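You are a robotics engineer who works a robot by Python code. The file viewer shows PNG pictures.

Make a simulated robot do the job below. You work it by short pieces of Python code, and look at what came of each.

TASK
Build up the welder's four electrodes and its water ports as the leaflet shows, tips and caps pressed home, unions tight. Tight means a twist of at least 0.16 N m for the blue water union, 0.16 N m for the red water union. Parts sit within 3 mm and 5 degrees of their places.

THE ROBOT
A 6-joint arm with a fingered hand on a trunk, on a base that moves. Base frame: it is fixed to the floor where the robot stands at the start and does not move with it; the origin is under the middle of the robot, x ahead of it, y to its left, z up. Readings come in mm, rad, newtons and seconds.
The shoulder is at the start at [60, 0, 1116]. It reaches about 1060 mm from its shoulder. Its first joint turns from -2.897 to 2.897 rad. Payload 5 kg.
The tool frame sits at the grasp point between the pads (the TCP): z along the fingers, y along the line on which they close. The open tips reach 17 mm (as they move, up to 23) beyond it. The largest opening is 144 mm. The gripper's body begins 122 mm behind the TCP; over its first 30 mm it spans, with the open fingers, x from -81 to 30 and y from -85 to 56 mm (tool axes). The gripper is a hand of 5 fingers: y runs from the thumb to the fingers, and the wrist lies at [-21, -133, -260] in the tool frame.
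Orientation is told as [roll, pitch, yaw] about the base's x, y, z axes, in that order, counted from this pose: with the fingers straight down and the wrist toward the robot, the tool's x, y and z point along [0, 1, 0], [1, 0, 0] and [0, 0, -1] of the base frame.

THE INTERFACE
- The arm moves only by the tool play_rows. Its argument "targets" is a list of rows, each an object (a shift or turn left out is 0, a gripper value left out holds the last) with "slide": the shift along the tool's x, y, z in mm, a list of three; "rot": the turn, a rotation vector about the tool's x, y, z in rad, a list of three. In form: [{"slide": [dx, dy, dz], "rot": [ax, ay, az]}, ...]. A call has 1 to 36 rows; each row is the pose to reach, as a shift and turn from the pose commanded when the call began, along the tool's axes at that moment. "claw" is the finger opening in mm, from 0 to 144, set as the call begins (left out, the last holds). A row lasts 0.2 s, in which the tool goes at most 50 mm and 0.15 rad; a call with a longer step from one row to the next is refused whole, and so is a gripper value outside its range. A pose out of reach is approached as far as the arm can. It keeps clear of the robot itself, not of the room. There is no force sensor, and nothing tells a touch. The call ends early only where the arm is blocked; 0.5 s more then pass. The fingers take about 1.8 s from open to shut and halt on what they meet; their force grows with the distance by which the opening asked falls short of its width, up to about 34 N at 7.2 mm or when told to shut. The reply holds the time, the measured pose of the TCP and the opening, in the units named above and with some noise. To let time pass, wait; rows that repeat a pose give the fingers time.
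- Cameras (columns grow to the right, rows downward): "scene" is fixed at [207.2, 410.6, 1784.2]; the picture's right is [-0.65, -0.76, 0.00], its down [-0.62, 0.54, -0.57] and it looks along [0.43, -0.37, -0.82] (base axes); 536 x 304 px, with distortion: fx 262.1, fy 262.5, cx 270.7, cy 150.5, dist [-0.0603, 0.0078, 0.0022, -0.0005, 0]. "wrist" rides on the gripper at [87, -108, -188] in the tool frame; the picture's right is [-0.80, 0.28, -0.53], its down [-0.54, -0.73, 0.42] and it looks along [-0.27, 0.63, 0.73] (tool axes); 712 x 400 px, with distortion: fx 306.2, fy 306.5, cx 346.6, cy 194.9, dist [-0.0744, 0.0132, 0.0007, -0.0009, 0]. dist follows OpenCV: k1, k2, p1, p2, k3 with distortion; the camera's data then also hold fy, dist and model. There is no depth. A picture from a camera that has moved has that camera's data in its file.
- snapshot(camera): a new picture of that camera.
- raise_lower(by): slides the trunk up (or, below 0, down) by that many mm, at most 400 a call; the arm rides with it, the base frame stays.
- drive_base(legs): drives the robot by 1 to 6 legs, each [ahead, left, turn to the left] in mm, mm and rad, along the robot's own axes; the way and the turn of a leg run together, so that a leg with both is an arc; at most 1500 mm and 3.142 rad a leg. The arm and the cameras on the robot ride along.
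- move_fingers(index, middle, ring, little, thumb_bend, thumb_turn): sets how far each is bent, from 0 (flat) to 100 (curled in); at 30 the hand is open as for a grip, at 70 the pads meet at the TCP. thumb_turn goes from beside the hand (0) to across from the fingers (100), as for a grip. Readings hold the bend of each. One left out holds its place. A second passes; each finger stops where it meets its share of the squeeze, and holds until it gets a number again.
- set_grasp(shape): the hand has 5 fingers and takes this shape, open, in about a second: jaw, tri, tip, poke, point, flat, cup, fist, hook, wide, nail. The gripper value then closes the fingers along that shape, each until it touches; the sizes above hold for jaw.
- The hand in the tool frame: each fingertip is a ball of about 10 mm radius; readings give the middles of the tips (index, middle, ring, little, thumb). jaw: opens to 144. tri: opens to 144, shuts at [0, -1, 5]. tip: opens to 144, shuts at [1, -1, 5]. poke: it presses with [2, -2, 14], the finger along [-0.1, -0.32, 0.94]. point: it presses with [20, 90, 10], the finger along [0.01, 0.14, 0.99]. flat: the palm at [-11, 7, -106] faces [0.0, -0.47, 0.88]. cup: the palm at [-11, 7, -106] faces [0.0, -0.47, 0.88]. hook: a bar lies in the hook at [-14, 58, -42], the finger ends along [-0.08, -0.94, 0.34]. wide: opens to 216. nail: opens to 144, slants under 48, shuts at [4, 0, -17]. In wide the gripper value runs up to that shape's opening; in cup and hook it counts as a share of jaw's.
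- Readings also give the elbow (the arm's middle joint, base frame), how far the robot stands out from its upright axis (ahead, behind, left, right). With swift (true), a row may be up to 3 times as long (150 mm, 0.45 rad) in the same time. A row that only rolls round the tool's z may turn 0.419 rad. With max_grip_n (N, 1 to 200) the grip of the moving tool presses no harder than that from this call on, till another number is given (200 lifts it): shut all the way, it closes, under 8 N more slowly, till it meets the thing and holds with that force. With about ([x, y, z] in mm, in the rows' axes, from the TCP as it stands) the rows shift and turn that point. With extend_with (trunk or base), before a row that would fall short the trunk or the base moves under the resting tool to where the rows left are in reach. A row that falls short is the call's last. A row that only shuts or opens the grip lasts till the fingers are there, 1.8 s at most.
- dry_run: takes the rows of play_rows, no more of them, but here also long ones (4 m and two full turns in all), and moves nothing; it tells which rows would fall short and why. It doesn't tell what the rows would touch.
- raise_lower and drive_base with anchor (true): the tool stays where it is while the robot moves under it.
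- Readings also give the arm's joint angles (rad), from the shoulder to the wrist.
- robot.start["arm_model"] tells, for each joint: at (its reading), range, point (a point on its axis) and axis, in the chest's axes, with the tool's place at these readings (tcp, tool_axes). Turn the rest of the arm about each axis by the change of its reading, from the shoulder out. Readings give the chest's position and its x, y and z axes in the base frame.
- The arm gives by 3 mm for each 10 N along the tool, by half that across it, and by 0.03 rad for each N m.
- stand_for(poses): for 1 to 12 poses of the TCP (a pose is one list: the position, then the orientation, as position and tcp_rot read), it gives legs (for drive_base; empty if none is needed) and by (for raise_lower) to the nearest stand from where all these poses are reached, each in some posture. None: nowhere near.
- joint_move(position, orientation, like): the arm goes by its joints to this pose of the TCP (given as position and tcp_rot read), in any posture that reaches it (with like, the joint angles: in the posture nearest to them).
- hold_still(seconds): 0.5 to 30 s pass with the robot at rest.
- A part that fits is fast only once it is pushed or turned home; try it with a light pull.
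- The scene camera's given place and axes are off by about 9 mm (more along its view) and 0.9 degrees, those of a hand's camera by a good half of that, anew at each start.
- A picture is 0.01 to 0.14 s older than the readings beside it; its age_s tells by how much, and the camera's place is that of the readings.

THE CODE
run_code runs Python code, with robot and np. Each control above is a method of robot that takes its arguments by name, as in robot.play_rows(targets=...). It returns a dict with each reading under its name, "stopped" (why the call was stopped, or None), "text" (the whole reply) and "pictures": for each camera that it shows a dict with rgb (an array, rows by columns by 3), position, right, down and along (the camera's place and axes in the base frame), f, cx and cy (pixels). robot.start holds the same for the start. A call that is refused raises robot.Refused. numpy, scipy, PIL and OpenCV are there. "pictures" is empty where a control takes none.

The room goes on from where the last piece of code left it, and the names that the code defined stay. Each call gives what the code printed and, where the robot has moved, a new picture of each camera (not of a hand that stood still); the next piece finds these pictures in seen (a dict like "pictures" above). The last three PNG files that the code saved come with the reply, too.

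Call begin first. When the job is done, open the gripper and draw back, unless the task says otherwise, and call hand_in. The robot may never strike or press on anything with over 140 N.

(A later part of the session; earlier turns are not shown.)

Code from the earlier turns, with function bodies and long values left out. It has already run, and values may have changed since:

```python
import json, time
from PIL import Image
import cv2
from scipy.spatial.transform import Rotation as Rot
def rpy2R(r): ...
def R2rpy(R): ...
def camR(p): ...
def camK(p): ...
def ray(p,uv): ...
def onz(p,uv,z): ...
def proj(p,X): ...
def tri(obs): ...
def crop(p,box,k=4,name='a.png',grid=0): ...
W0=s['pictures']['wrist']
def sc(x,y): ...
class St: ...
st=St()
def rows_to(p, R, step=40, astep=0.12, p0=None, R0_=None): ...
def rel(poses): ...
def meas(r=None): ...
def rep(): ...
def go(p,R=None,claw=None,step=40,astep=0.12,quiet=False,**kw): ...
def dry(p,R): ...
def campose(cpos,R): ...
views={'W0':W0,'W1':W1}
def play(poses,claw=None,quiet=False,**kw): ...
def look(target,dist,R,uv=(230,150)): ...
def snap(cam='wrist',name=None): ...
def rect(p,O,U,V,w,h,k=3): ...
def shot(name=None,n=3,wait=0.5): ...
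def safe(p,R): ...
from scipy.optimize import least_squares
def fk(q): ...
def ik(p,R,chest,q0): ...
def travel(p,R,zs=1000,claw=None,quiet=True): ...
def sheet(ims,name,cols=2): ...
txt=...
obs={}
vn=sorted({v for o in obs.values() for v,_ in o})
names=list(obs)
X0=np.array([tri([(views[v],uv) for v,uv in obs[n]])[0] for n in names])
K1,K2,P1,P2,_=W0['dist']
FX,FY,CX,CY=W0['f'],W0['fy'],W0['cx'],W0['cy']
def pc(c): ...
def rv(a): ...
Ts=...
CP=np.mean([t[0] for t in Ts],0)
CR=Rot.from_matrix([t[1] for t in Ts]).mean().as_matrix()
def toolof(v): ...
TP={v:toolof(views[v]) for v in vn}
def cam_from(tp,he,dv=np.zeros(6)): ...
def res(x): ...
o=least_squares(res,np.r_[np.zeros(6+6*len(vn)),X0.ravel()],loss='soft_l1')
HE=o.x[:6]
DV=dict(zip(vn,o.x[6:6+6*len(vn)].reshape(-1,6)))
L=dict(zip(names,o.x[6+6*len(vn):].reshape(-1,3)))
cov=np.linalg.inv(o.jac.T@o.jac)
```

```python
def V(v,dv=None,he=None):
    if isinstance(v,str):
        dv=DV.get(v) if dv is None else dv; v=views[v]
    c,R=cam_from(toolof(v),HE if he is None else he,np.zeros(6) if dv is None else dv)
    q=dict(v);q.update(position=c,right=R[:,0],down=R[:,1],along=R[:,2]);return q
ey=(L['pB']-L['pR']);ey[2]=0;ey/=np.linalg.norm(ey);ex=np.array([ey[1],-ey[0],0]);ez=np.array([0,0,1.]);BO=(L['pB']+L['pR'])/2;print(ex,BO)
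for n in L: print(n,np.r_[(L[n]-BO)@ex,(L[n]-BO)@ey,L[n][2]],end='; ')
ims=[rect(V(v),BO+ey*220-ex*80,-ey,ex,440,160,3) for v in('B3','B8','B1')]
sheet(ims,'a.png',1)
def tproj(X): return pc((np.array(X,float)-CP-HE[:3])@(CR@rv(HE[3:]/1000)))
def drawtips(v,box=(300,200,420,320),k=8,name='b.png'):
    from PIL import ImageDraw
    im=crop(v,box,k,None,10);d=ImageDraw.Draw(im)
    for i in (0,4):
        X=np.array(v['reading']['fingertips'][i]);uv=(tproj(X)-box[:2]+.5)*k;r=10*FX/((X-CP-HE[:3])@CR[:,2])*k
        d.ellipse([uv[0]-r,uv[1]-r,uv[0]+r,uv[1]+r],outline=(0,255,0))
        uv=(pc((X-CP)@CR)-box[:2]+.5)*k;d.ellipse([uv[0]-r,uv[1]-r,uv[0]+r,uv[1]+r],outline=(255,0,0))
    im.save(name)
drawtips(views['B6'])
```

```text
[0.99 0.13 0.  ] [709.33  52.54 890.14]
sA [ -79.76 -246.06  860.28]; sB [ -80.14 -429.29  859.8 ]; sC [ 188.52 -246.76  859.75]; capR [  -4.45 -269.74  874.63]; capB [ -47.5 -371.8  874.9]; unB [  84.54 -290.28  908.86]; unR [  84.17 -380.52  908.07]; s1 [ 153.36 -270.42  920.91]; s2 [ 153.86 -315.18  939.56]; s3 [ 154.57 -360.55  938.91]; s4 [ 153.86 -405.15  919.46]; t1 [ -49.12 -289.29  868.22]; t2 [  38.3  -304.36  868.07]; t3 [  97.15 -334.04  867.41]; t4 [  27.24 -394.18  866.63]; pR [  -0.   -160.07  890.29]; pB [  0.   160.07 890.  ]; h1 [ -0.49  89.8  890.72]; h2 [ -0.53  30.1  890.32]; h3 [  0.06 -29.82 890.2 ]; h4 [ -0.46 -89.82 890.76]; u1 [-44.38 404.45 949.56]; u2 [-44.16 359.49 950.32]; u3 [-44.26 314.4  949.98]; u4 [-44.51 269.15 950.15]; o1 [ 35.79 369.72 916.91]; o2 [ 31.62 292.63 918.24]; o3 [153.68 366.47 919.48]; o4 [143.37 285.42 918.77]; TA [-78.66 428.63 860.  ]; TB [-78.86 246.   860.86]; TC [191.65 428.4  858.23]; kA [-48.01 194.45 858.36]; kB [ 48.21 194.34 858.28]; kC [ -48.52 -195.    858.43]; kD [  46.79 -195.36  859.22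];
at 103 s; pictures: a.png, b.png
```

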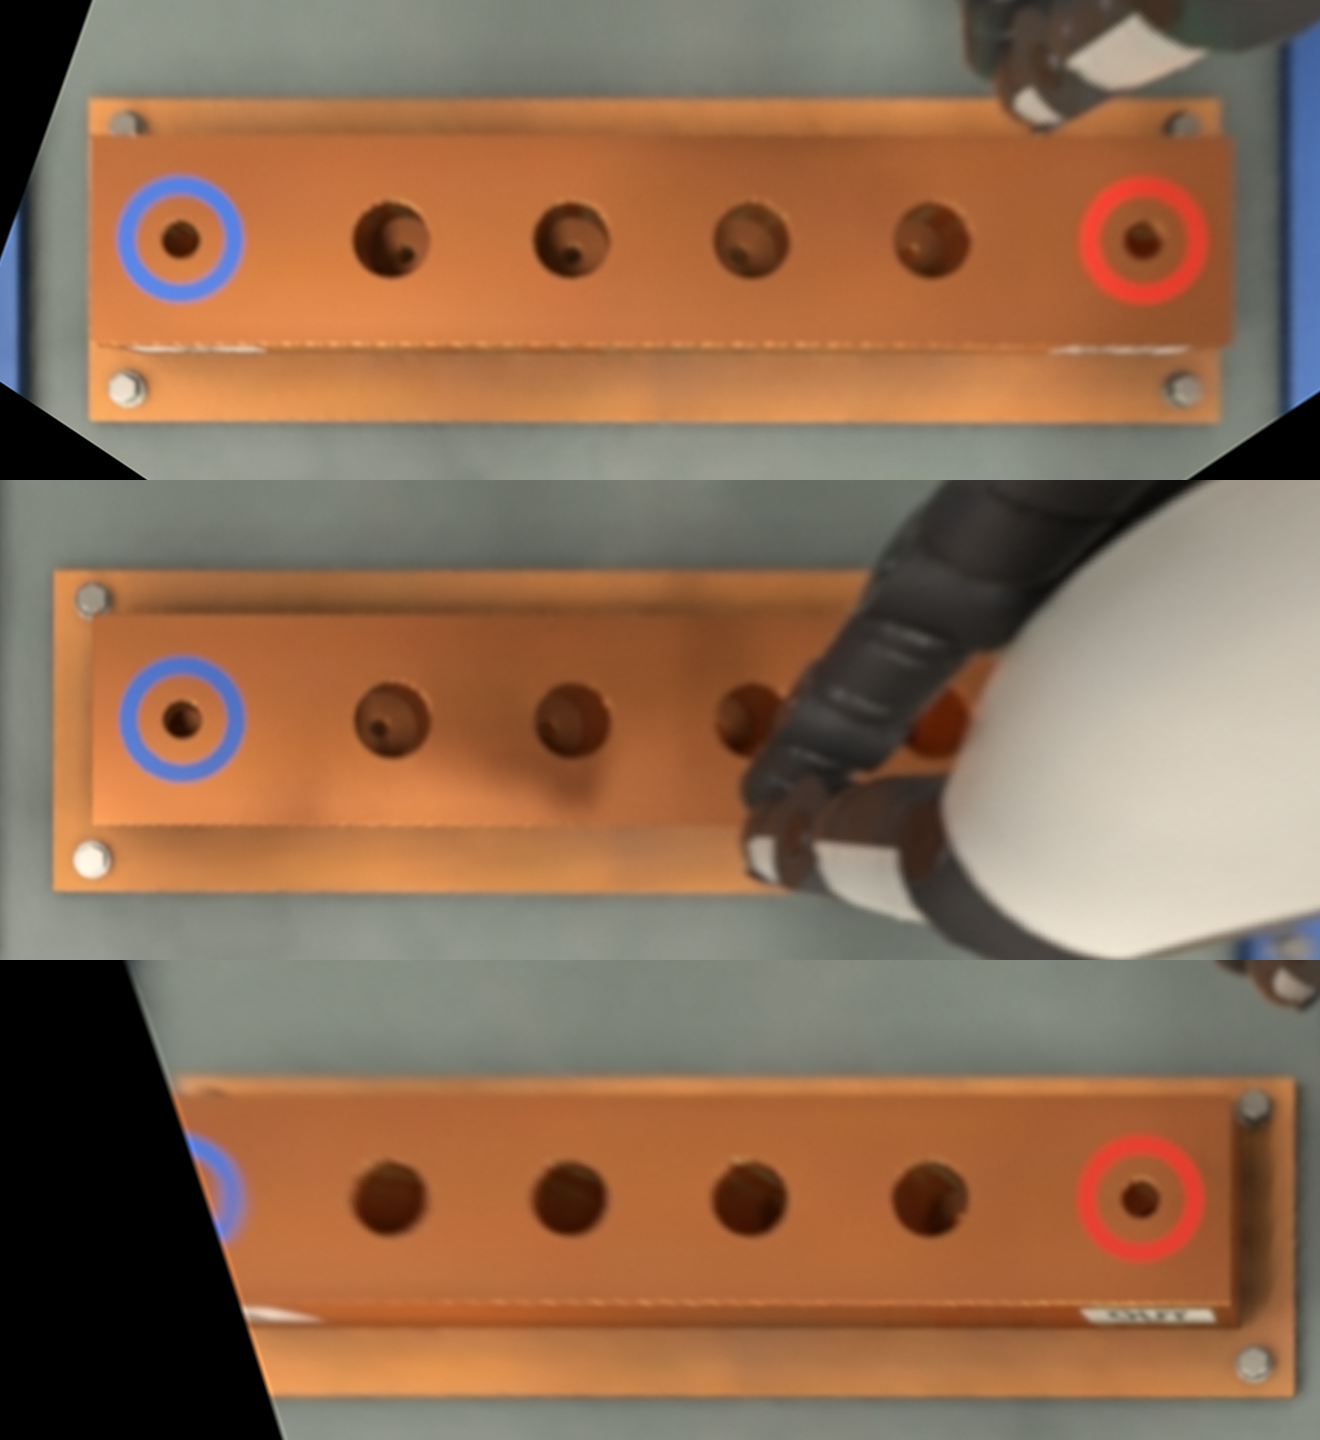

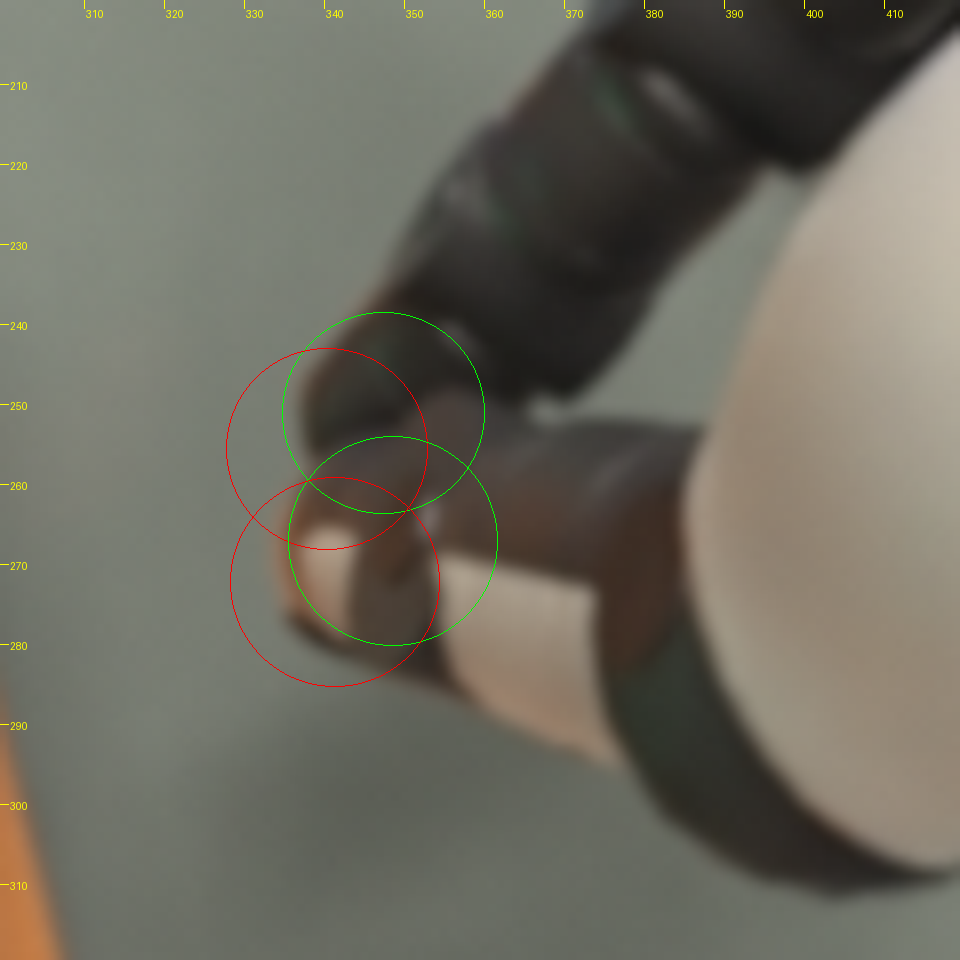

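```python
from PIL import ImageDraw
def side(v,xy,z0,z1,w=50,k=8,grid=True):
    xy=np.array(xy[:2],float);d=xy-v['position'][:2];d/=np.linalg.norm(d);U=np.array([d[1],-d[0],0])
    im=Image.fromarray(rect(v,np.r_[xy,z0]-U*w/2,U,ez,w,z1-z0,k));dr=ImageDraw.Draw(im);H=im.height
    if grid:
        for z in range(int(np.ceil(z0/5)*5),int(z1),5):
            y=H-1-(z-z0)*k;dr.line([(0,y),(10 if z%10 else 16,y)],fill=(255,255,0))
            if z%10==0: dr.text((18,y-5),str(z),fill=(255,255,0))
        for x in range(-int(w/2)//5*5,int(w/2)+1,5):
            X=(x+w/2)*k;dr.line([(X,H-(8 if x else 18)),(X,H)],fill=(255,255,0));dr.line([(X,0),(X,8 if x else 18)],fill=(255,255,0))
        el=np.degrees(np.arctan2(v['position'][2]-(z0+z1)/2,np.linalg.norm(xy-v['position'][:2])));dr.text((50,20),'el %.0f'%el,fill=(255,255,0))
    return np.array(im)
sheet([side(V('R5'),L[n],840,950,44,7) for n in('unR','s2','s4','capB','t1')],'a.png',5)
sheet([side(V(v),L[n],840,960,50,7) for v,n in(('B7','o2'),('B7','o1'),('B7','u4'),('T5','u1'))],'b.png',4)
```

```text
at 103 s; pictures: a.png, b.png
```

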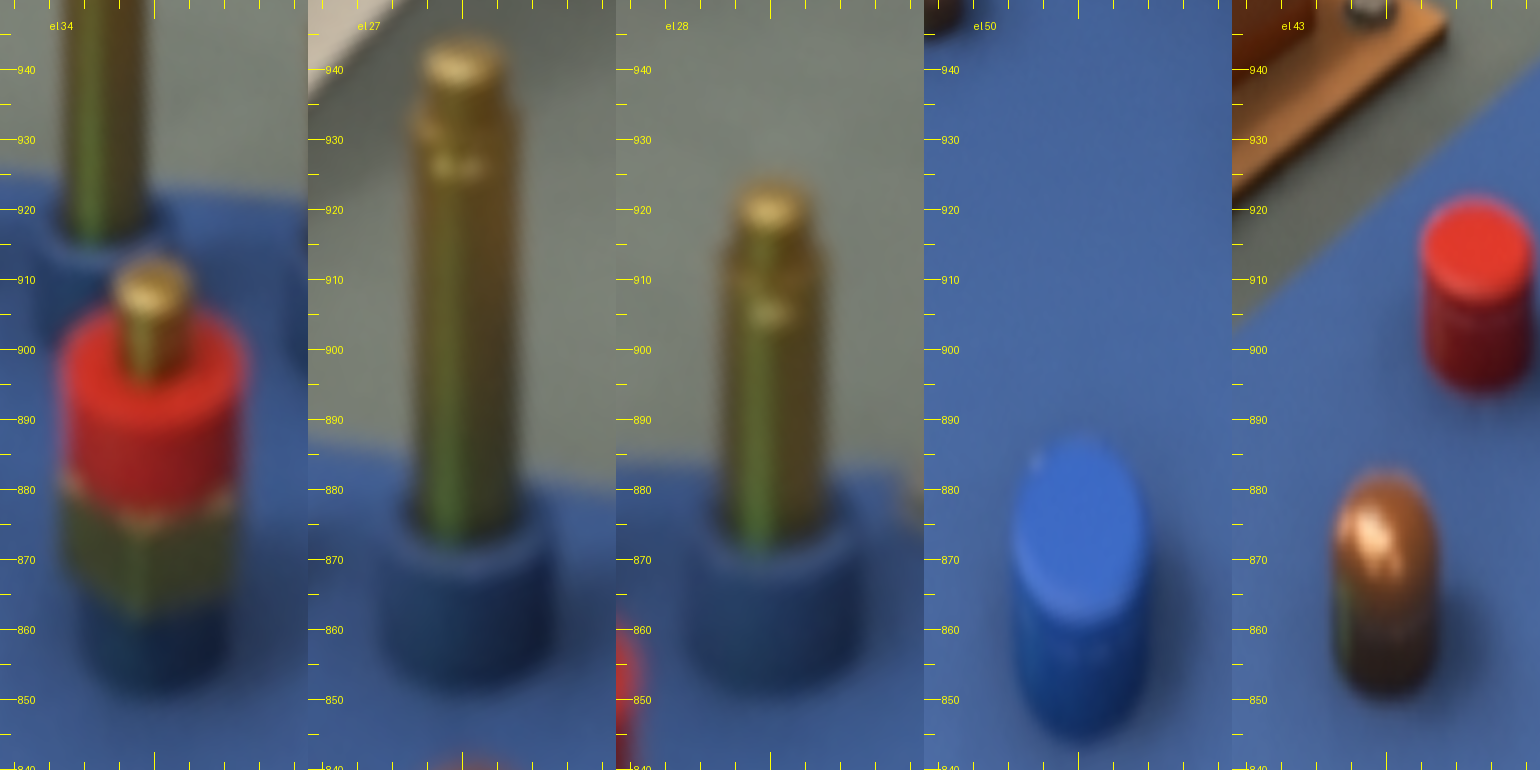

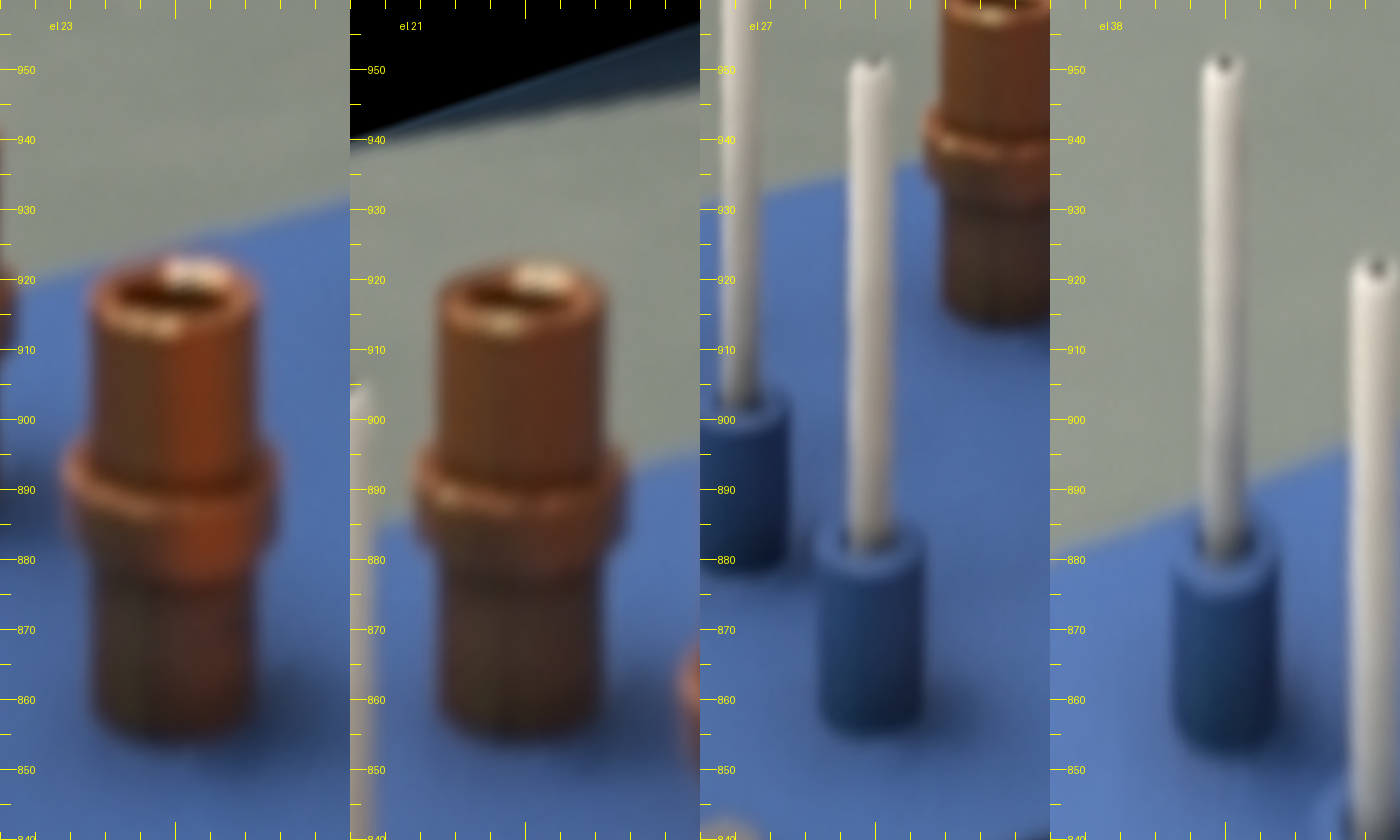

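```python
from scipy.ndimage import map_coordinates
NP=140;PN={};TH=np.zeros(NP+1);TH[-1]=1;PS=np.ones(NP)*1e-3
def par(n,v=None,sig=3.):
    if n not in PN: PN[n]=len(PN);TH[PN[n]]=v;PS[PN[n]]=sig
    a=np.zeros(NP+1);a[PN[n]]=1;return a
def con(v):
    a=np.zeros(NP+1);a[-1]=v;return a
def g(n): return TH[PN[n]]
def frame(n,c):
    cx,cy,th=par(n+'x',c[0]),par(n+'y',c[1]),par(n+'th',0,10)
    def f(u,v):
        u=u if isinstance(u,np.ndarray) else con(u);v=v if isinstance(v,np.ndarray) else con(v);u0,v0=u@TH,v@TH
        w=ex*u0+ey*v0
        return cx+ex[0]*u+ey[0]*v-w[1]*th/1000, cy+ex[1]*u+ey[1]*v+w[0]*th/1000
    return f
PR=[]
def circ(tag,c,z,r,mode='all'): PR.append(('c',tag,c[0],c[1],z,r,mode))
def cyl(tag,c,z0,z1,r): PR.append(('y',tag,c[0],c[1],z0,z1,r))
def box(tag,f,hx,hy,z):
    for a,b,n in(((hx,hy),(hx,-hy),ex),((-hx,hy),(-hx,-hy),-ex),((hx,hy),(-hx,hy),ey),((hx,-hy),(-hx,-hy),-ey)):
        PR.append(('l',tag,np.array([*f(*a),z]),np.array([*f(*b),z]),n))
fb=frame('b',BO);bz=par('bz',890.2)
for n,y in(('pB',par('py',160)),('pR',-par('py'))):
    circ('ring'+n,fb(0,y),bz+con(.2),par('ro',21));circ('ring'+n,fb(0,y),bz+con(.2),par('ri',15));circ('port'+n,fb(0,y),bz,par('rp',6.3))
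for i,k in enumerate((1.5,.5,-.5,-1.5)): circ('bore%d'%(i+1),fb(0,par('pitch',60)*k),bz,par('rb',12.8))
box('btop',fb,par('bhx',35),par('bhy',190),bz);box('flange',fb,par('fhx',60),par('fhy',207),par('fz',855))
tz=par('tz',857.5)
fR=frame('R',BO+ex*54.4+ey*-338);box('trayR',fR,par('Rhx',144),par('Rhy',101.5),tz)
fL=frame('L',BO+ex*56.4+ey*337.3);box('trayL',fL,par('Lhx',144.5),par('Lhy',101.5),tz)
def xy(n): return par(n+'x',L[n][0]),par(n+'y',L[n][1])
for n in('capR','capB'):
    circ(n,xy(n),par('capz',875),par('capr',9.8),'far');cyl(n,xy(n),tz+con(2),con(873),par('capr'));circ(n,xy(n),tz,par('capr'),'near')
for n in('unB','unR'):
    circ(n,xy(n),par('unz',898),par('unr',13),'far');cyl(n,xy(n),con(887),con(897),par('unr'));cyl(n,xy(n),con(901),con(908),par('nipr',5));circ(n,xy(n),par('nipz',909),par('nipr'),'far')
for n in('s1','s2','s3','s4'):
    top=par('sz_s',920) if n in('s1','s4') else par('sz_l',940)
    cyl(n,xy(n),con(882),top-con(11),par('sr',7.6));circ(n,xy(n),top,par('spr',5.3),'far')
for n in('t1','t2','t3','t4'):
    cyl(n,xy(n),tz+con(2),con(868),par('tr',7.8));circ(n,xy(n),tz,par('tr'),'near');PR.append(('s',n,*xy(n),par('tcz',870),par('tr')))
for n in('o1','o2','o3','o4'):
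    cyl(n,xy(n),con(903),con(916),par('or',12));cyl(n,xy(n),tz+con(2),con(872),par('or'));circ(n,xy(n),tz,par('or'),'near');circ(n,xy(n),par('oz',918),par('or'),'far');cyl(n,xy(n),con(885),con(892),par('ofr',15))
for n in('u1','u2','u3','u4'):
    cyl(n,xy(n),con(890),con(947),par('ur',3.1));circ(n,xy(n),par('uz',950),par('ur'),'far')
print(len(PN))
HM=np.zeros((400,712),'u1');cv2.fillPoly(HM,[np.array([(326,250),(345,222),(380,175),(435,120),(445,102),(500,100),(712,190),(712,400),(590,400),(525,290),(490,300),(410,318),(328,285)])],1)
def samples(prs,c,R,sp=2.5):
    A=[];T=[];tags=[]
    def add(x,y,z,r,dirs,tang,tag):
        base=np.array([x,y,z]); 
        for d,t in zip(dirs,tang): A.append(base+np.outer(d,r));T.append(t);tags.append(tag)
    for q in prs:
        k,tag=q[:2]
        if k=='l':
            a,b=q[2]@TH,q[3]@TH
            if (c-a)@q[4]>-5: continue
            n=int(np.linalg.norm(b-a)/6)
            for f in (np.arange(n)+.5)/n: A.append(q[2]*(1-f)+q[3]*f);T.append((b-a)/np.linalg.norm(b-a));tags.append(tag)
            continue
        x,y=q[2]@TH,q[3]@TH;h=c[:2]-[x,y];D=np.linalg.norm(h);a0=np.arctan2(h[1],h[0])
        if ((np.array([x,y,q[4]@TH])-c)@R[:,2])<30: continue
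        if k=='c':
            r=q[5]@TH;n=max(8,int(2*np.pi*r/sp));an=np.arange(n)*2*np.pi/n;s_=np.cos(an-a0)*D-r
            if q[6]=='far': an=an[s_<-.15*D]
            if q[6]=='near': an=an[s_>.15*D]
            add(q[2],q[3],q[4],q[5],np.c_[np.cos(an),np.sin(an),0*an],np.c_[-np.sin(an),np.cos(an),0*an],tag)
        elif k=='y':
            r=q[6]@TH
            if D<r*4: continue
            n=max(1,int(abs((q[5]-q[4])@TH)*D/np.hypot(D,c[2]-q[4]@TH)/sp))
            for sg in(-1,1):
                a=a0+sg*np.arccos(r/D)
                for f in (np.arange(n)+.5)/n: add(q[2],q[3],q[4]*(1-f)+q[5]*f,q[6],[[np.cos(a),np.sin(a),0]],[ez],tag)
        elif k=='s':
            w=c-[x,y,q[4]@TH];w/=np.linalg.norm(w);u=np.cross(w,ez);u/=np.linalg.norm(u);v=np.cross(u,w);an=np.linspace(.15,np.pi-.15,9)
            add(q[2],q[3],q[4],q[5],np.outer(np.cos(an),u)+np.outer(np.sin(an),v),np.outer(-np.sin(an),u)+np.outer(np.cos(an),v),tag)
    return np.array(A),np.array(T),np.array(tags)
def edges(img,uv,n,w=2.5,thr=5):
    t=np.arange(-w-1,w+1.01,.25);tg=np.c_[-n[:,1],n[:,0]];pr=0
    for o_ in(-.8,0,.8):
        P=uv[:,None]+n[:,None]*t[None,:,None]+tg[:,None]*o_
        pr=pr+np.stack([map_coordinates(img[...,c],[P[...,1],P[...,0]],order=1) for c in range(3)],-1)/3
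    gr=np.linalg.norm(pr[:,6:]-pr[:,:-6],axis=-1)/1.5;tt=t[3:-3]
    i=np.argmax(gr*np.exp(-.5*(tt/(w*1.2))**2),1);ok=(i>1)&(i<len(tt)-2);gm=gr[np.arange(len(i)),i]
    W=np.clip(gr-.7*gm[:,None],0,None)*(abs(tt[None]-tt[i][:,None])<1.6);d=(W*tt).sum(1)/(W.sum(1)+1e-9)
    return d,ok&(gm>thr),gm
def measure(rgb,c,R,prs,w=2.5,mask=HM):
    A,T,tags=samples(prs,c,R);X=A@TH;cc=(X-c)@R;k=(cc[:,2]>30)&(np.hypot(cc[:,0],cc[:,1])<1.55*cc[:,2]);A,T,tags,X=A[k],T[k],tags[k],X[k]
    uv=pc((X-c)@R);t=pc((X+T*.1-c)@R)-uv;t/=np.linalg.norm(t,axis=1)[:,None];n=np.c_[t[:,1],-t[:,0]]
    k=(uv[:,0]>5)&(uv[:,0]<706)&(uv[:,1]>5)&(uv[:,1]<394);A,uv,n,tags=A[k],uv[k],n[k],tags[k]
    k=mask[uv[:,1].astype(int),uv[:,0].astype(int)]==0;A,uv,n,tags=A[k],uv[k],n[k],tags[k]
    d,ok,gm=edges(rgb.astype('f4'),uv,n,w)
    return A[ok],(uv+n*d[:,None])[ok],n[ok],tags[ok],gm[ok]
def BA(vs,iters=4,w=2.5,sp=.5,sr=1.5,prs=None):
    global HE
    TH0=TH.copy();N=NP+6+6*len(vs)
    for it in range(iters):
        H=np.zeros((N,N));b=np.zeros(N);allr=[]
        for j,v in enumerate(vs):
            tp=toolof(views[v]);dv=DV.setdefault(v,np.zeros(6));c,R=cam_from(tp,HE,dv)
            A,m,n,tags,gm=measure(views[v]['rgb'],c,R,prs or PR,w);X=A@TH
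            f=lambda X,c,R:((pc((X-c)@R)-m)*n).sum(1)
            r=f(X,c,R);JX=np.stack([(f(X+e*.01,c,R)-r)/.01 for e in np.eye(3)],1)
            J=np.zeros((len(r),N));J[:,:NP]=np.einsum('ik,ikp->ip',JX,A[:,:,:NP])
            for k,e in enumerate(np.eye(6)*.01):
                J[:,NP+k]=(f(X,*cam_from(tp,HE+e,dv))-r)/.01;J[:,NP+6+6*j+k]=(f(X,*cam_from(tp,HE,dv+e))-r)/.01
            W=1/(1+(r/(.8 if it<2 else .4))**2)/.6**2*np.clip(gm/15,0,1);H+=J.T@(J*W[:,None]);b+=J.T@(W*r);allr.append(r)
        sig=np.r_[PS,[5,5,5,10,10,10],np.tile([sp]*3+[sr]*3,len(vs))];cur=np.r_[(TH-TH0)[:NP],HE*0,np.concatenate([DV[v] for v in vs])]
        H+=np.diag(1/sig**2);b+=cur/sig**2;d=-np.linalg.solve(H,b);TH[:NP]+=d[:NP];HE=HE+d[NP:NP+6]
        for j,v in enumerate(vs): DV[v]=DV[v]+d[NP+6+6*j:NP+12+6*j]
        r=np.concatenate(allr);print(it,len(r),'med',np.median(abs(r)).round(3),HE)
    return np.sqrt(np.diag(np.linalg.inv(H)))
t0=time.time();sd=BA(vn,6);print(time.time()-t0,sd[NP:NP+6]);print({n:round(float(g(n)),2) for n in PN});print(np.array([DV[v] for v in vn]))
def overlay(v,prs,box=(0,0,712,400),k=2,name='a.png'):
    c,R=v['position'],camR(v);A,T,tags=samples(prs,c,R,1.5);cc=(A@TH-c)@R;uv=pc(cc[(cc[:,2]>30)&(np.hypot(cc[:,0],cc[:,1])<1.55*cc[:,2])]);im=crop(v,box,k,None);d=ImageDraw.Draw(im)
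    for u in (uv-box[:2]+.5)*k: d.ellipse([u[0]-.8,u[1]-.8,u[0]+.8,u[1]+.8],fill=(0,255,0))
    if name: im.save(name)
    return im
overlay(V('R1'),PR,(0,40,380,390),4);overlay(V('T5'),PR,(30,80,380,400),4,'b.png')
```

```text
83
0 10029 med 0.46 [ 5.13 -9.38 -0.9   6.47  3.74  0.4 ]
1 9957 med 0.169 [ 5.11 -9.49 -0.8   6.98  3.96  0.56]
2 9975 med 0.161 [ 5.11 -9.49 -0.77  7.08  3.98  0.56]
3 9977 med 0.156 [ 5.11 -9.48 -0.77  7.09  3.95  0.56]
4 10005 med 0.154 [ 5.11 -9.46 -0.79  7.05  3.92  0.55]
5 10004 med 0.153 [ 5.11 -9.44 -0.81  7.01  3.9   0.54]
3.9671967029571533 [0.23 0.23 0.5  0.51 0.49 0.49]
{'bx': 709.17, 'by': 52.15, 'bth': -1.62, 'bz': 890.9, 'py': 160.03, 'ro': 21.09, 'ri': 14.67, 'rp': 6.04, 'pitch': 60.0, 'rb': 12.46, 'bhx': 34.9, 'bhy': 189.97, 'fhx': 59.78, 'fhy': 204.42, 'fz': 857.08, 'tz': 859.46, 'Rx': 805.54, 'Ry': -275.87, 'Rth': -0.75, 'Rhx': 144.23, 'Rhy': 101.78, 'Lx': 721.38, 'Ly': 394.11, 'Lth': -0.39, 'Lhx': 144.13, 'Lhy': 101.78, 'capRx': 738.87, 'capRy': -216.09, 'capz': 876.89, 'capr': 9.5, 'capBx': 708.49, 'capBy': -322.72, 'unBx': 829.68, 'unBy': -225.02, 'unz': 899.76, 'unr': 12.67, 'nipr': 4.8, 'nipz': 910.66, 'unRx': 840.8, 'unRy': -314.12, 'sz_s': 918.06, 's1x': 896.55, 's1y': -196.52, 'sr': 7.51, 'spr': 6.37, 'sz_l': 939.5, 's2x': 902.03, 's2y': -241.07, 's3x': 907.64, 's3y': -285.65, 's4x': 913.2, 's4y': -330.22, 't1x': 696.78, 't1y': -240.71, 'tr': 7.6, 'tcz': 871.42, 't2x': 786.15, 't2y': -244.63, 't3x': 847.79, 't3y': -266.74, 't4x': 785.72, 't4y': -334.76, 'o1x': 697.62, 'o1y': 423.54, 'or': 11.94, 'oz': 918.28, 'ofr': 15.12, 'o2x': 703.93, 'o2y': 346.99, 'o3x': 817.37, 'o3y': 436.14, 'o4x': 816.39, 'o4y': 354.09, 'u1x': 613.87, 'u1y': 448.57, 'ur': 3.04, 'uz': 949.86, 'u2x': 619.47, 'u2y': 403.86, 'u3x': 625.1, 'u3y': 359.14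, 'u4x': 630.7, 'u4y': 314.43}
[[-0.66 -1.08 -1.19 -0.59  0.33  0.36]
 [ 0.28  0.09  0.22 -0.96  1.99 -0.77]
 [ 0.01 -0.1  -0.21 -0.83 -1.58 -0.9 ]
 [-0.59 -0.47  0.09 -0.35 -0.01 -1.55]
 [ 0.21  0.4   0.15  0.39 -0.27  0.11]
 [-0.61 -0.32  0.22  0.56  0.35  1.47]
 [ 0.21 -0.7  -0.03 -0.8  -1.1   0.41]
 [ 0.17 -0.   -0.42  0.82 -0.78  1.18]
 [ 0.97 -0.59 -0.62 -0.9   0.56  0.7 ]
 [ 0.29 -0.24 -0.46 -1.53 -0.7   0.1 ]
 [-0.7  -0.03  0.11  1.25 -0.17 -1.2 ]
 [-0.3   1.58  0.22  0.35  2.07 -0.65]
 [ 0.    0.42  0.68  0.76 -1.27  0.3 ]
 [ 0.03  0.24  0.86 -1.25  0.52 -0.33]
 [ 0.6  -0.06 -0.13 -0.    0.47  0.93]
 [-0.77  0.58 -0.61  1.03  1.37  1.04]
 [ 1.05  0.72  0.87  1.47  0.81 -1.01]
 [-0.41 -0.07  0.3  -0.81  0.07 -0.45]
 [ 0.01 -0.2   0.35  1.66  1.54 -0.37]
 [ 0.26 -0.13 -0.64 -1.51 -0.74  0.68]]
at 103 s; pictures: a.png, b.png
```

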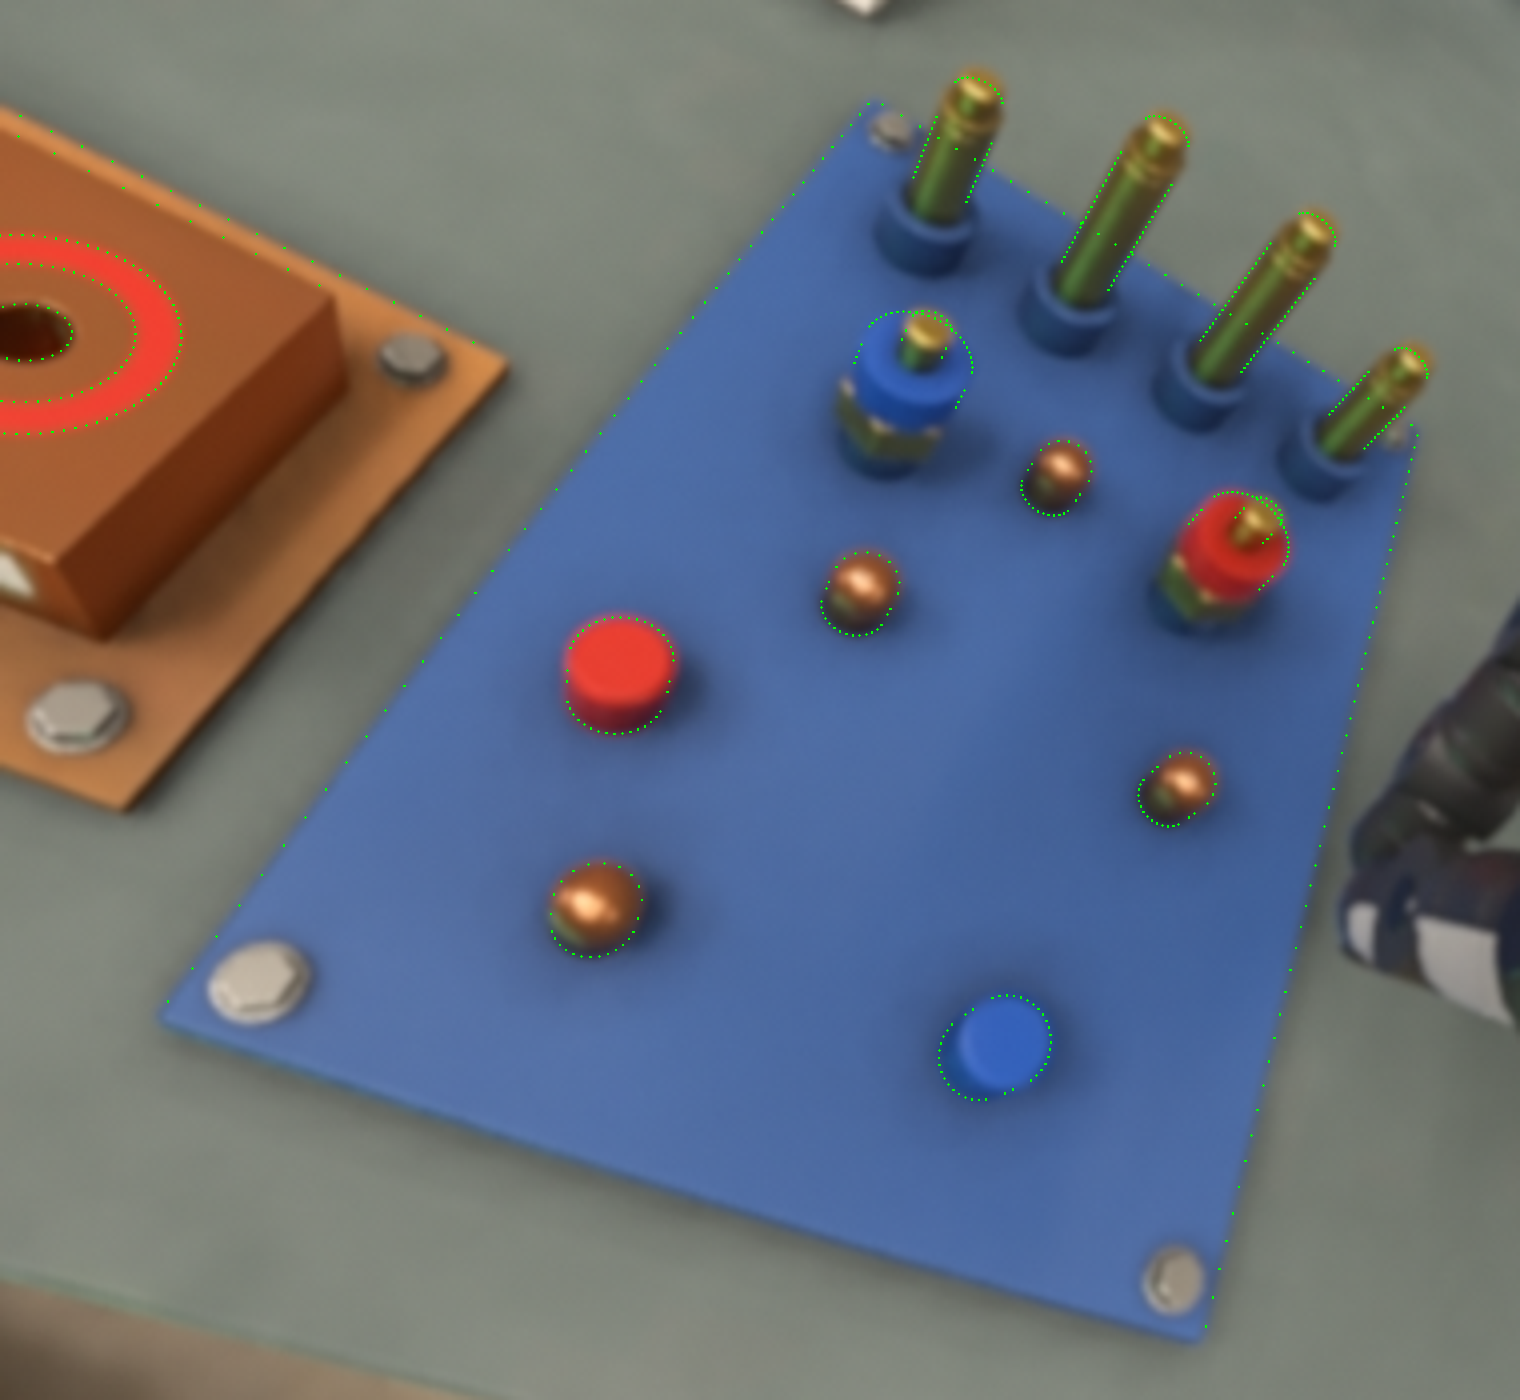

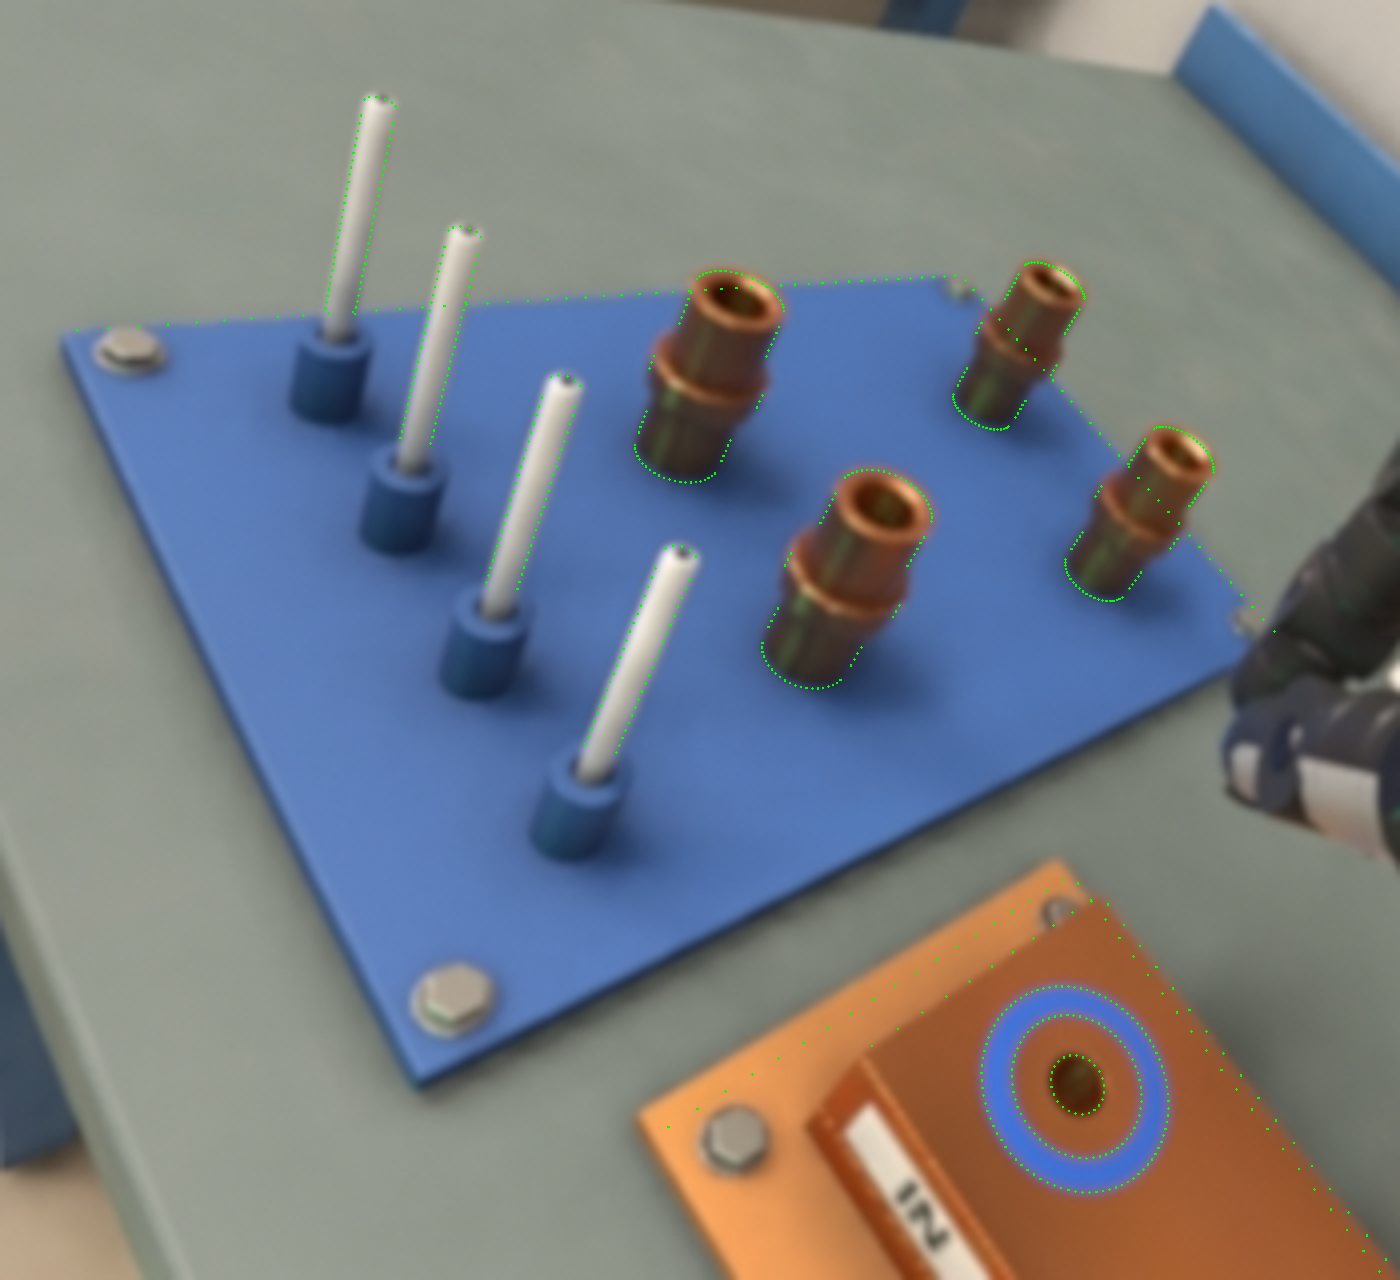

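```python
TH[PN['fhy']]=210;TH[PN['spr']]=5.3;TH[PN['sz_s']]=921;TH[PN['sz_l']]=941;TH[PN['fz']]=856
sd=BA(vn,5,w=2.0,sp=.6,sr=1.2);print({n:round(float(g(n)),2) for n in PN if n[-1] not in 'xy' or 'h' in n})
def truepose(v):
    p,R=toolof(views[v]);d=DV[v];return p+d[:3],rv(d[3:]/1000)@R
E=[]
for v in vn:
    p,R=truepose(v);r=views[v]['reading'];a,B=meas(r);c,C=views[v]['cmd'];f,F=fk(r['joint angles']);CA=np.array(r['chest axes']).T;f=CA@f+r['chest position'];F=CA@F
    E.append(np.r_[DV[v],p-a,1000*Rot.from_matrix(R@B.T).as_rotvec(),p-c,1000*Rot.from_matrix(R@C.T).as_rotvec(),p-f,1000*Rot.from_matrix(R@F.T).as_rotvec()])
E=np.array(E);print(E.mean(0).reshape(4,6));print(E.std(0).reshape(4,6));print(E[:,:12])
import pickle
pickle.dump(dict(views=views,HE=HE,DV=DV,TH=TH,PN=PN),open('cal.pkl','wb'))
```

```text
0 10127 med 0.167 [ 5.11 -9.42 -0.92  6.89  3.9   0.51]
1 10119 med 0.153 [ 5.1  -9.43 -0.88  6.91  3.87  0.54]
2 10142 med 0.154 [ 5.11 -9.42 -0.9   6.93  3.85  0.49]
3 10134 med 0.149 [ 5.1  -9.42 -0.9   6.92  3.8   0.47]
4 10133 med 0.146 [ 5.09 -9.41 -0.9   6.91  3.76  0.47]
{'bth': -1.65, 'bz': 890.96, 'ro': 21.09, 'ri': 14.67, 'rp': 6.04, 'pitch': 60.01, 'rb': 12.46, 'bhx': 34.91, 'bhy': 189.98, 'fhx': 59.81, 'fhy': 209.86, 'fz': 857.06, 'tz': 859.45, 'Rth': -0.66, 'Rhx': 144.3, 'Rhy': 101.82, 'Lth': -0.35, 'Lhx': 144.15, 'Lhy': 101.78, 'capz': 876.95, 'capr': 9.48, 'unz': 899.78, 'unr': 12.68, 'nipr': 4.77, 'nipz': 910.72, 'sz_s': 922.06, 'sr': 7.53, 'spr': 5.22, 'sz_l': 942.18, 'tr': 7.58, 'tcz': 871.48, 'or': 11.93, 'oz': 918.35, 'ofr': 15.14, 'ur': 3.05, 'uz': 949.94}
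[[-0.    0.   -0.01 -0.03  0.1  -0.01]
 [-0.16 -0.06  0.05  0.16  0.19  0.01]
 [ 0.55  0.8  -1.86 -0.69  0.86 -1.21]
 [ 0.19 -0.18 -0.02  0.33 -0.26  0.04]]
[[0.54 0.56 0.55 0.74 0.76 0.76]
 [0.72 0.68 0.54 1.29 1.35 0.88]
 [0.88 0.75 0.89 1.67 1.73 1.82]
 [0.54 0.63 0.73 0.98 1.16 0.93]]
[[-0.68 -1.07 -1.23 -0.29  0.19  0.36 -0.28  1.3  -0.64  2.93 -3.1  -1.96]
 [ 0.22  0.08  0.22 -0.83  1.51 -0.67 -1.56  0.17  0.43  1.11  0.5   0.18]
 [ 0.02 -0.15 -0.16 -0.28 -1.12 -0.81 -0.34 -1.73  0.15 -0.32 -1.78  1.5 ]
 [-0.62 -0.49  0.13 -0.02  0.01 -1.44 -0.92 -0.9   0.35 -0.27  1.31 -0.53]
 [ 0.2   0.45  0.11  0.27 -0.27 -0.06  1.52  0.98 -0.    0.69  0.61 -0.65]
 [-0.68 -0.26  0.27  0.03  0.12  1.17  0.37 -0.15  0.55 -0.67  1.83  0.04]
 [ 0.22 -0.63 -0.03 -0.83 -0.84  0.24 -0.34  0.51  0.12 -0.92 -1.82  0.49]
 [ 0.16  0.04 -0.38  0.89 -0.47  1.07 -0.1  -0.56 -0.33 -0.88  0.37 -0.1 ]
 [ 0.98 -0.61 -0.67 -0.68  0.43  0.76 -0.04 -1.09  0.59  0.15  0.43 -1.64]
 [ 0.35 -0.28 -0.52 -1.14 -0.61  0.31 -0.02  0.03 -0.84  1.   -1.76  0.29]
 [-0.7  -0.02  0.11  1.   -0.22 -1.2   1.1   0.05  0.61  1.55  0.66  0.12]
 [-0.38  1.58  0.34  0.29  1.49 -0.63 -0.76 -0.18  0.27  0.45  1.19  1.29]
 [ 0.    0.41  0.75  0.61 -0.98  0.3  -0.01  0.24  1.26  0.14 -0.95 -0.1 ]
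 [ 0.03  0.19  0.92 -0.86  0.55 -0.24 -0.54  0.12  0.54  1.19  1.04 -0.74]
 [ 0.62 -0.08 -0.2  -0.03  0.22  0.82  0.27 -0.1  -0.31 -0.11 -0.39 -0.24]
 [-0.81  0.62 -0.61  0.73  0.89  0.95 -0.92  0.58 -0.09  0.63  0.67  0.38]
 [ 1.12  0.69  0.95  1.04  0.8  -0.78 -1.01  0.39  0.14 -1.62  2.17  1.13]
 [-0.43 -0.13  0.23 -0.59 -0.24 -0.44 -0.51 -0.08 -0.68 -0.12  0.64 -0.08]
 [ 0.02 -0.11  0.31  1.17  1.16 -0.47  0.59 -0.55 -0.87  1.5   1.24  1.32]
 [ 0.33 -0.21 -0.69 -1.06 -0.58  0.63  0.35 -0.2  -0.25 -3.31  0.99 -0.54]]
at 103 s; pictures: none, as the robot has not moved
```

```python
def toolpic(v):
    R=camR(v)@CR.T; return np.array(v['position'])-R@CP,R
def toolread(r):
    a,B=meas(r);f,F=fk(r['joint angles']);CA=np.array(r['chest axes']).T;f=CA@f+r['chest position'];F=CA@F
    return [a,f],[B,F]
def toolof(v):
    p,R=toolpic(v);ps,Rs=toolread(v['reading'])
    return np.average([p]+ps,0,[1.3,1,1]),Rot.from_matrix([R]+Rs).mean([2,1,1]).as_matrix()
for v in vn: DV[v]=np.zeros(6)
sd=BA(vn,6,w=2.0,sp=.4,sr=.8);print(np.std([DV[v] for v in vn],0));print({n:round(float(g(n)),2) for n in PN})
YAW=np.arctan2(ex[1],ex[0])+g('bth')/1000;print(YAW)
travel([700,60,1020],rpy2R([0,0,YAW]),zs=1020)
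ims=[]
for shp in('tip','tri'):
    robot.set_grasp(shape=shp)
    for w in(70,50,40,30,22,15,8):
        r=go(st.p,claw=w,quiet=True);r=robot.hold_still(seconds=.5);print(shp,w,r['width'],r['fingertips'][0],r['fingertips'][1],r['fingertips'][4],r['bend'])
        if w in(40,15): ims.append(np.array(crop(snap(),(290,140,530,330),3,None)))
sheet(ims,'a.png')
```

```text
0 10142 med 0.345 [ 5.11 -9.4  -0.37  7.    3.92  1.05]
1 10170 med 0.17 [ 5.13 -9.39 -0.33  6.96  3.91  1.04]
2 10191 med 0.158 [ 5.14 -9.38 -0.36  6.93  3.9   1.  ]
3 10176 med 0.15 [ 5.15 -9.36 -0.37  6.88  3.87  0.98]
4 10174 med 0.147 [ 5.15 -9.35 -0.38  6.85  3.86  0.97]
5 10140 med 0.146 [ 5.15 -9.34 -0.38  6.83  3.84  0.96]
[0.36 0.3  0.3  0.41 0.48 0.46]
{'bx': 709.22, 'by': 52.3, 'bth': -2.06, 'bz': 890.39, 'py': 160.08, 'ro': 21.1, 'ri': 14.68, 'rp': 6.04, 'pitch': 60.02, 'rb': 12.47, 'bhx': 34.91, 'bhy': 190.02, 'fhx': 59.8, 'fhy': 209.9, 'fz': 856.5, 'tz': 858.83, 'Rx': 805.52, 'Ry': -275.82, 'Rth': -1.12, 'Rhx': 144.31, 'Rhy': 101.83, 'Lx': 721.69, 'Ly': 394.38, 'Lth': -0.84, 'Lhx': 144.28, 'Lhy': 101.86, 'capRx': 738.83, 'capRy': -216.02, 'capz': 876.36, 'capr': 9.48, 'capBx': 708.38, 'capBy': -322.68, 'unBx': 829.71, 'unBy': -225.01, 'unz': 899.13, 'unr': 12.69, 'nipr': 4.7, 'nipz': 910.19, 'unRx': 840.77, 'unRy': -314.11, 'sz_s': 921.63, 's1x': 896.44, 's1y': -196.5, 'sr': 7.52, 'spr': 5.15, 'sz_l': 941.64, 's2x': 902.01, 's2y': -241.06, 's3x': 907.6, 's3y': -285.66, 's4x': 913.19, 's4y': -330.25, 't1x': 696.75, 't1y': -240.61, 'tr': 7.58, 'tcz': 870.9, 't2x': 786.11, 't2y': -244.59, 't3x': 847.75, 't3y': -266.74, 't4x': 785.65, 't4y': -334.7, 'o1x': 697.87, 'o1y': 423.82, 'or': 11.93, 'oz': 917.85, 'ofr': 15.15, 'o2x': 704.12, 'o2y': 347.25, 'o3x': 817.74, 'o3y': 436.39, 'o4x': 816.71, 'o4y':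 354.3, 'u1x': 614.08, 'u1y': 448.85, 'ur': 3.05, 'uz': 949.5, 'u2x': 619.64, 'u2y': 404.14, 'u3x': 625.24, 'u3y': 359.4, 'u4x': 630.82, 'u4y': 314.68}
0.12458753587757525
tip 70 69.2 [0.7, 45.1, 5.5] [-12.6, -6.2, -67.3] [-0.1, -47.4, 4.7] [50.0, 93.0, 95.0, 96.0, 51.0, 100.0]
tip 50 48.7 [-0.2, 35.4, 5.9] [-12.5, -5.5, -66.9] [-0.1, -36.6, 3.8] [56.0, 93.0, 95.0, 96.0, 56.0, 100.0]
tip 40 41.9 [-0.3, 29.8, 4.7] [-11.8, -6.0, -66.8] [0.6, -31.7, 3.7] [59.0, 93.0, 95.0, 96.0, 59.0, 100.0]
tip 30 28.9 [0.1, 25.3, 6.3] [-11.8, -6.0, -66.8] [-0.1, -25.8, 3.7] [61.0, 93.0, 95.0, 96.0, 62.0, 100.0]
tip 22 22.1 [0.6, 19.6, 5.2] [-11.7, -5.2, -67.1] [0.4, -21.6, 3.8] [64.0, 93.0, 95.0, 96.0, 64.0, 100.0]
tip 15 13.9 [0.6, 16.9, 6.2] [-12.8, -5.0, -67.1] [-0.2, -19.7, 4.2] [65.0, 93.0, 95.0, 96.0, 66.0, 100.0]
tip 8 7.5 [2.0, 14.4, 6.2] [-11.5, -4.8, -68.3] [-0.5, -14.6, 3.9] [67.0, 93.0, 95.0, 96.0, 68.0, 100.0]
tri 70 69.2 [12.8, 44.6, 5.2] [-12.4, 44.4, 5.7] [-0.1, -45.6, 4.3] [51.0, 51.0, 95.0, 96.0, 51.0, 100.0]
tri 50 48.5 [13.2, 34.6, 5.3] [-12.9, 34.9, 6.1] [-1.3, -34.9, 3.3] [56.0, 56.0, 95.0, 96.0, 57.0, 100.0]
tri 40 40.9 [12.4, 28.8, 5.2] [-12.3, 29.6, 5.0] [-0.5, -31.3, 4.7] [59.0, 59.0, 95.0, 96.0, 58.0, 100.0]
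tri 30 30.4 [12.7, 25.0, 5.7] [-12.8, 25.0, 4.6] [0.2, -25.0, 3.3] [62.0, 62.0, 95.0, 96.0, 62.0, 100.0]
tri 22 23.3 [12.2, 20.8, 5.4] [-12.0, 20.9, 5.1] [0.1, -22.7, 4.2] [64.0, 64.0, 95.0, 96.0, 64.0, 100.0]
tri 15 15.5 [12.1, 16.6, 6.3] [-12.3, 18.0, 4.2] [0.2, -18.7, 4.3] [66.0, 66.0, 95.0, 96.0, 66.0, 100.0]
tri 8 7.2 [12.1, 14.5, 5.9] [-12.6, 13.9, 4.8] [-0.7, -14.5, 4.2] [68.0, 68.0, 95.0, 96.0, 68.0, 100.0]
at 132 s; pictures: scene, wrist, a.png
```

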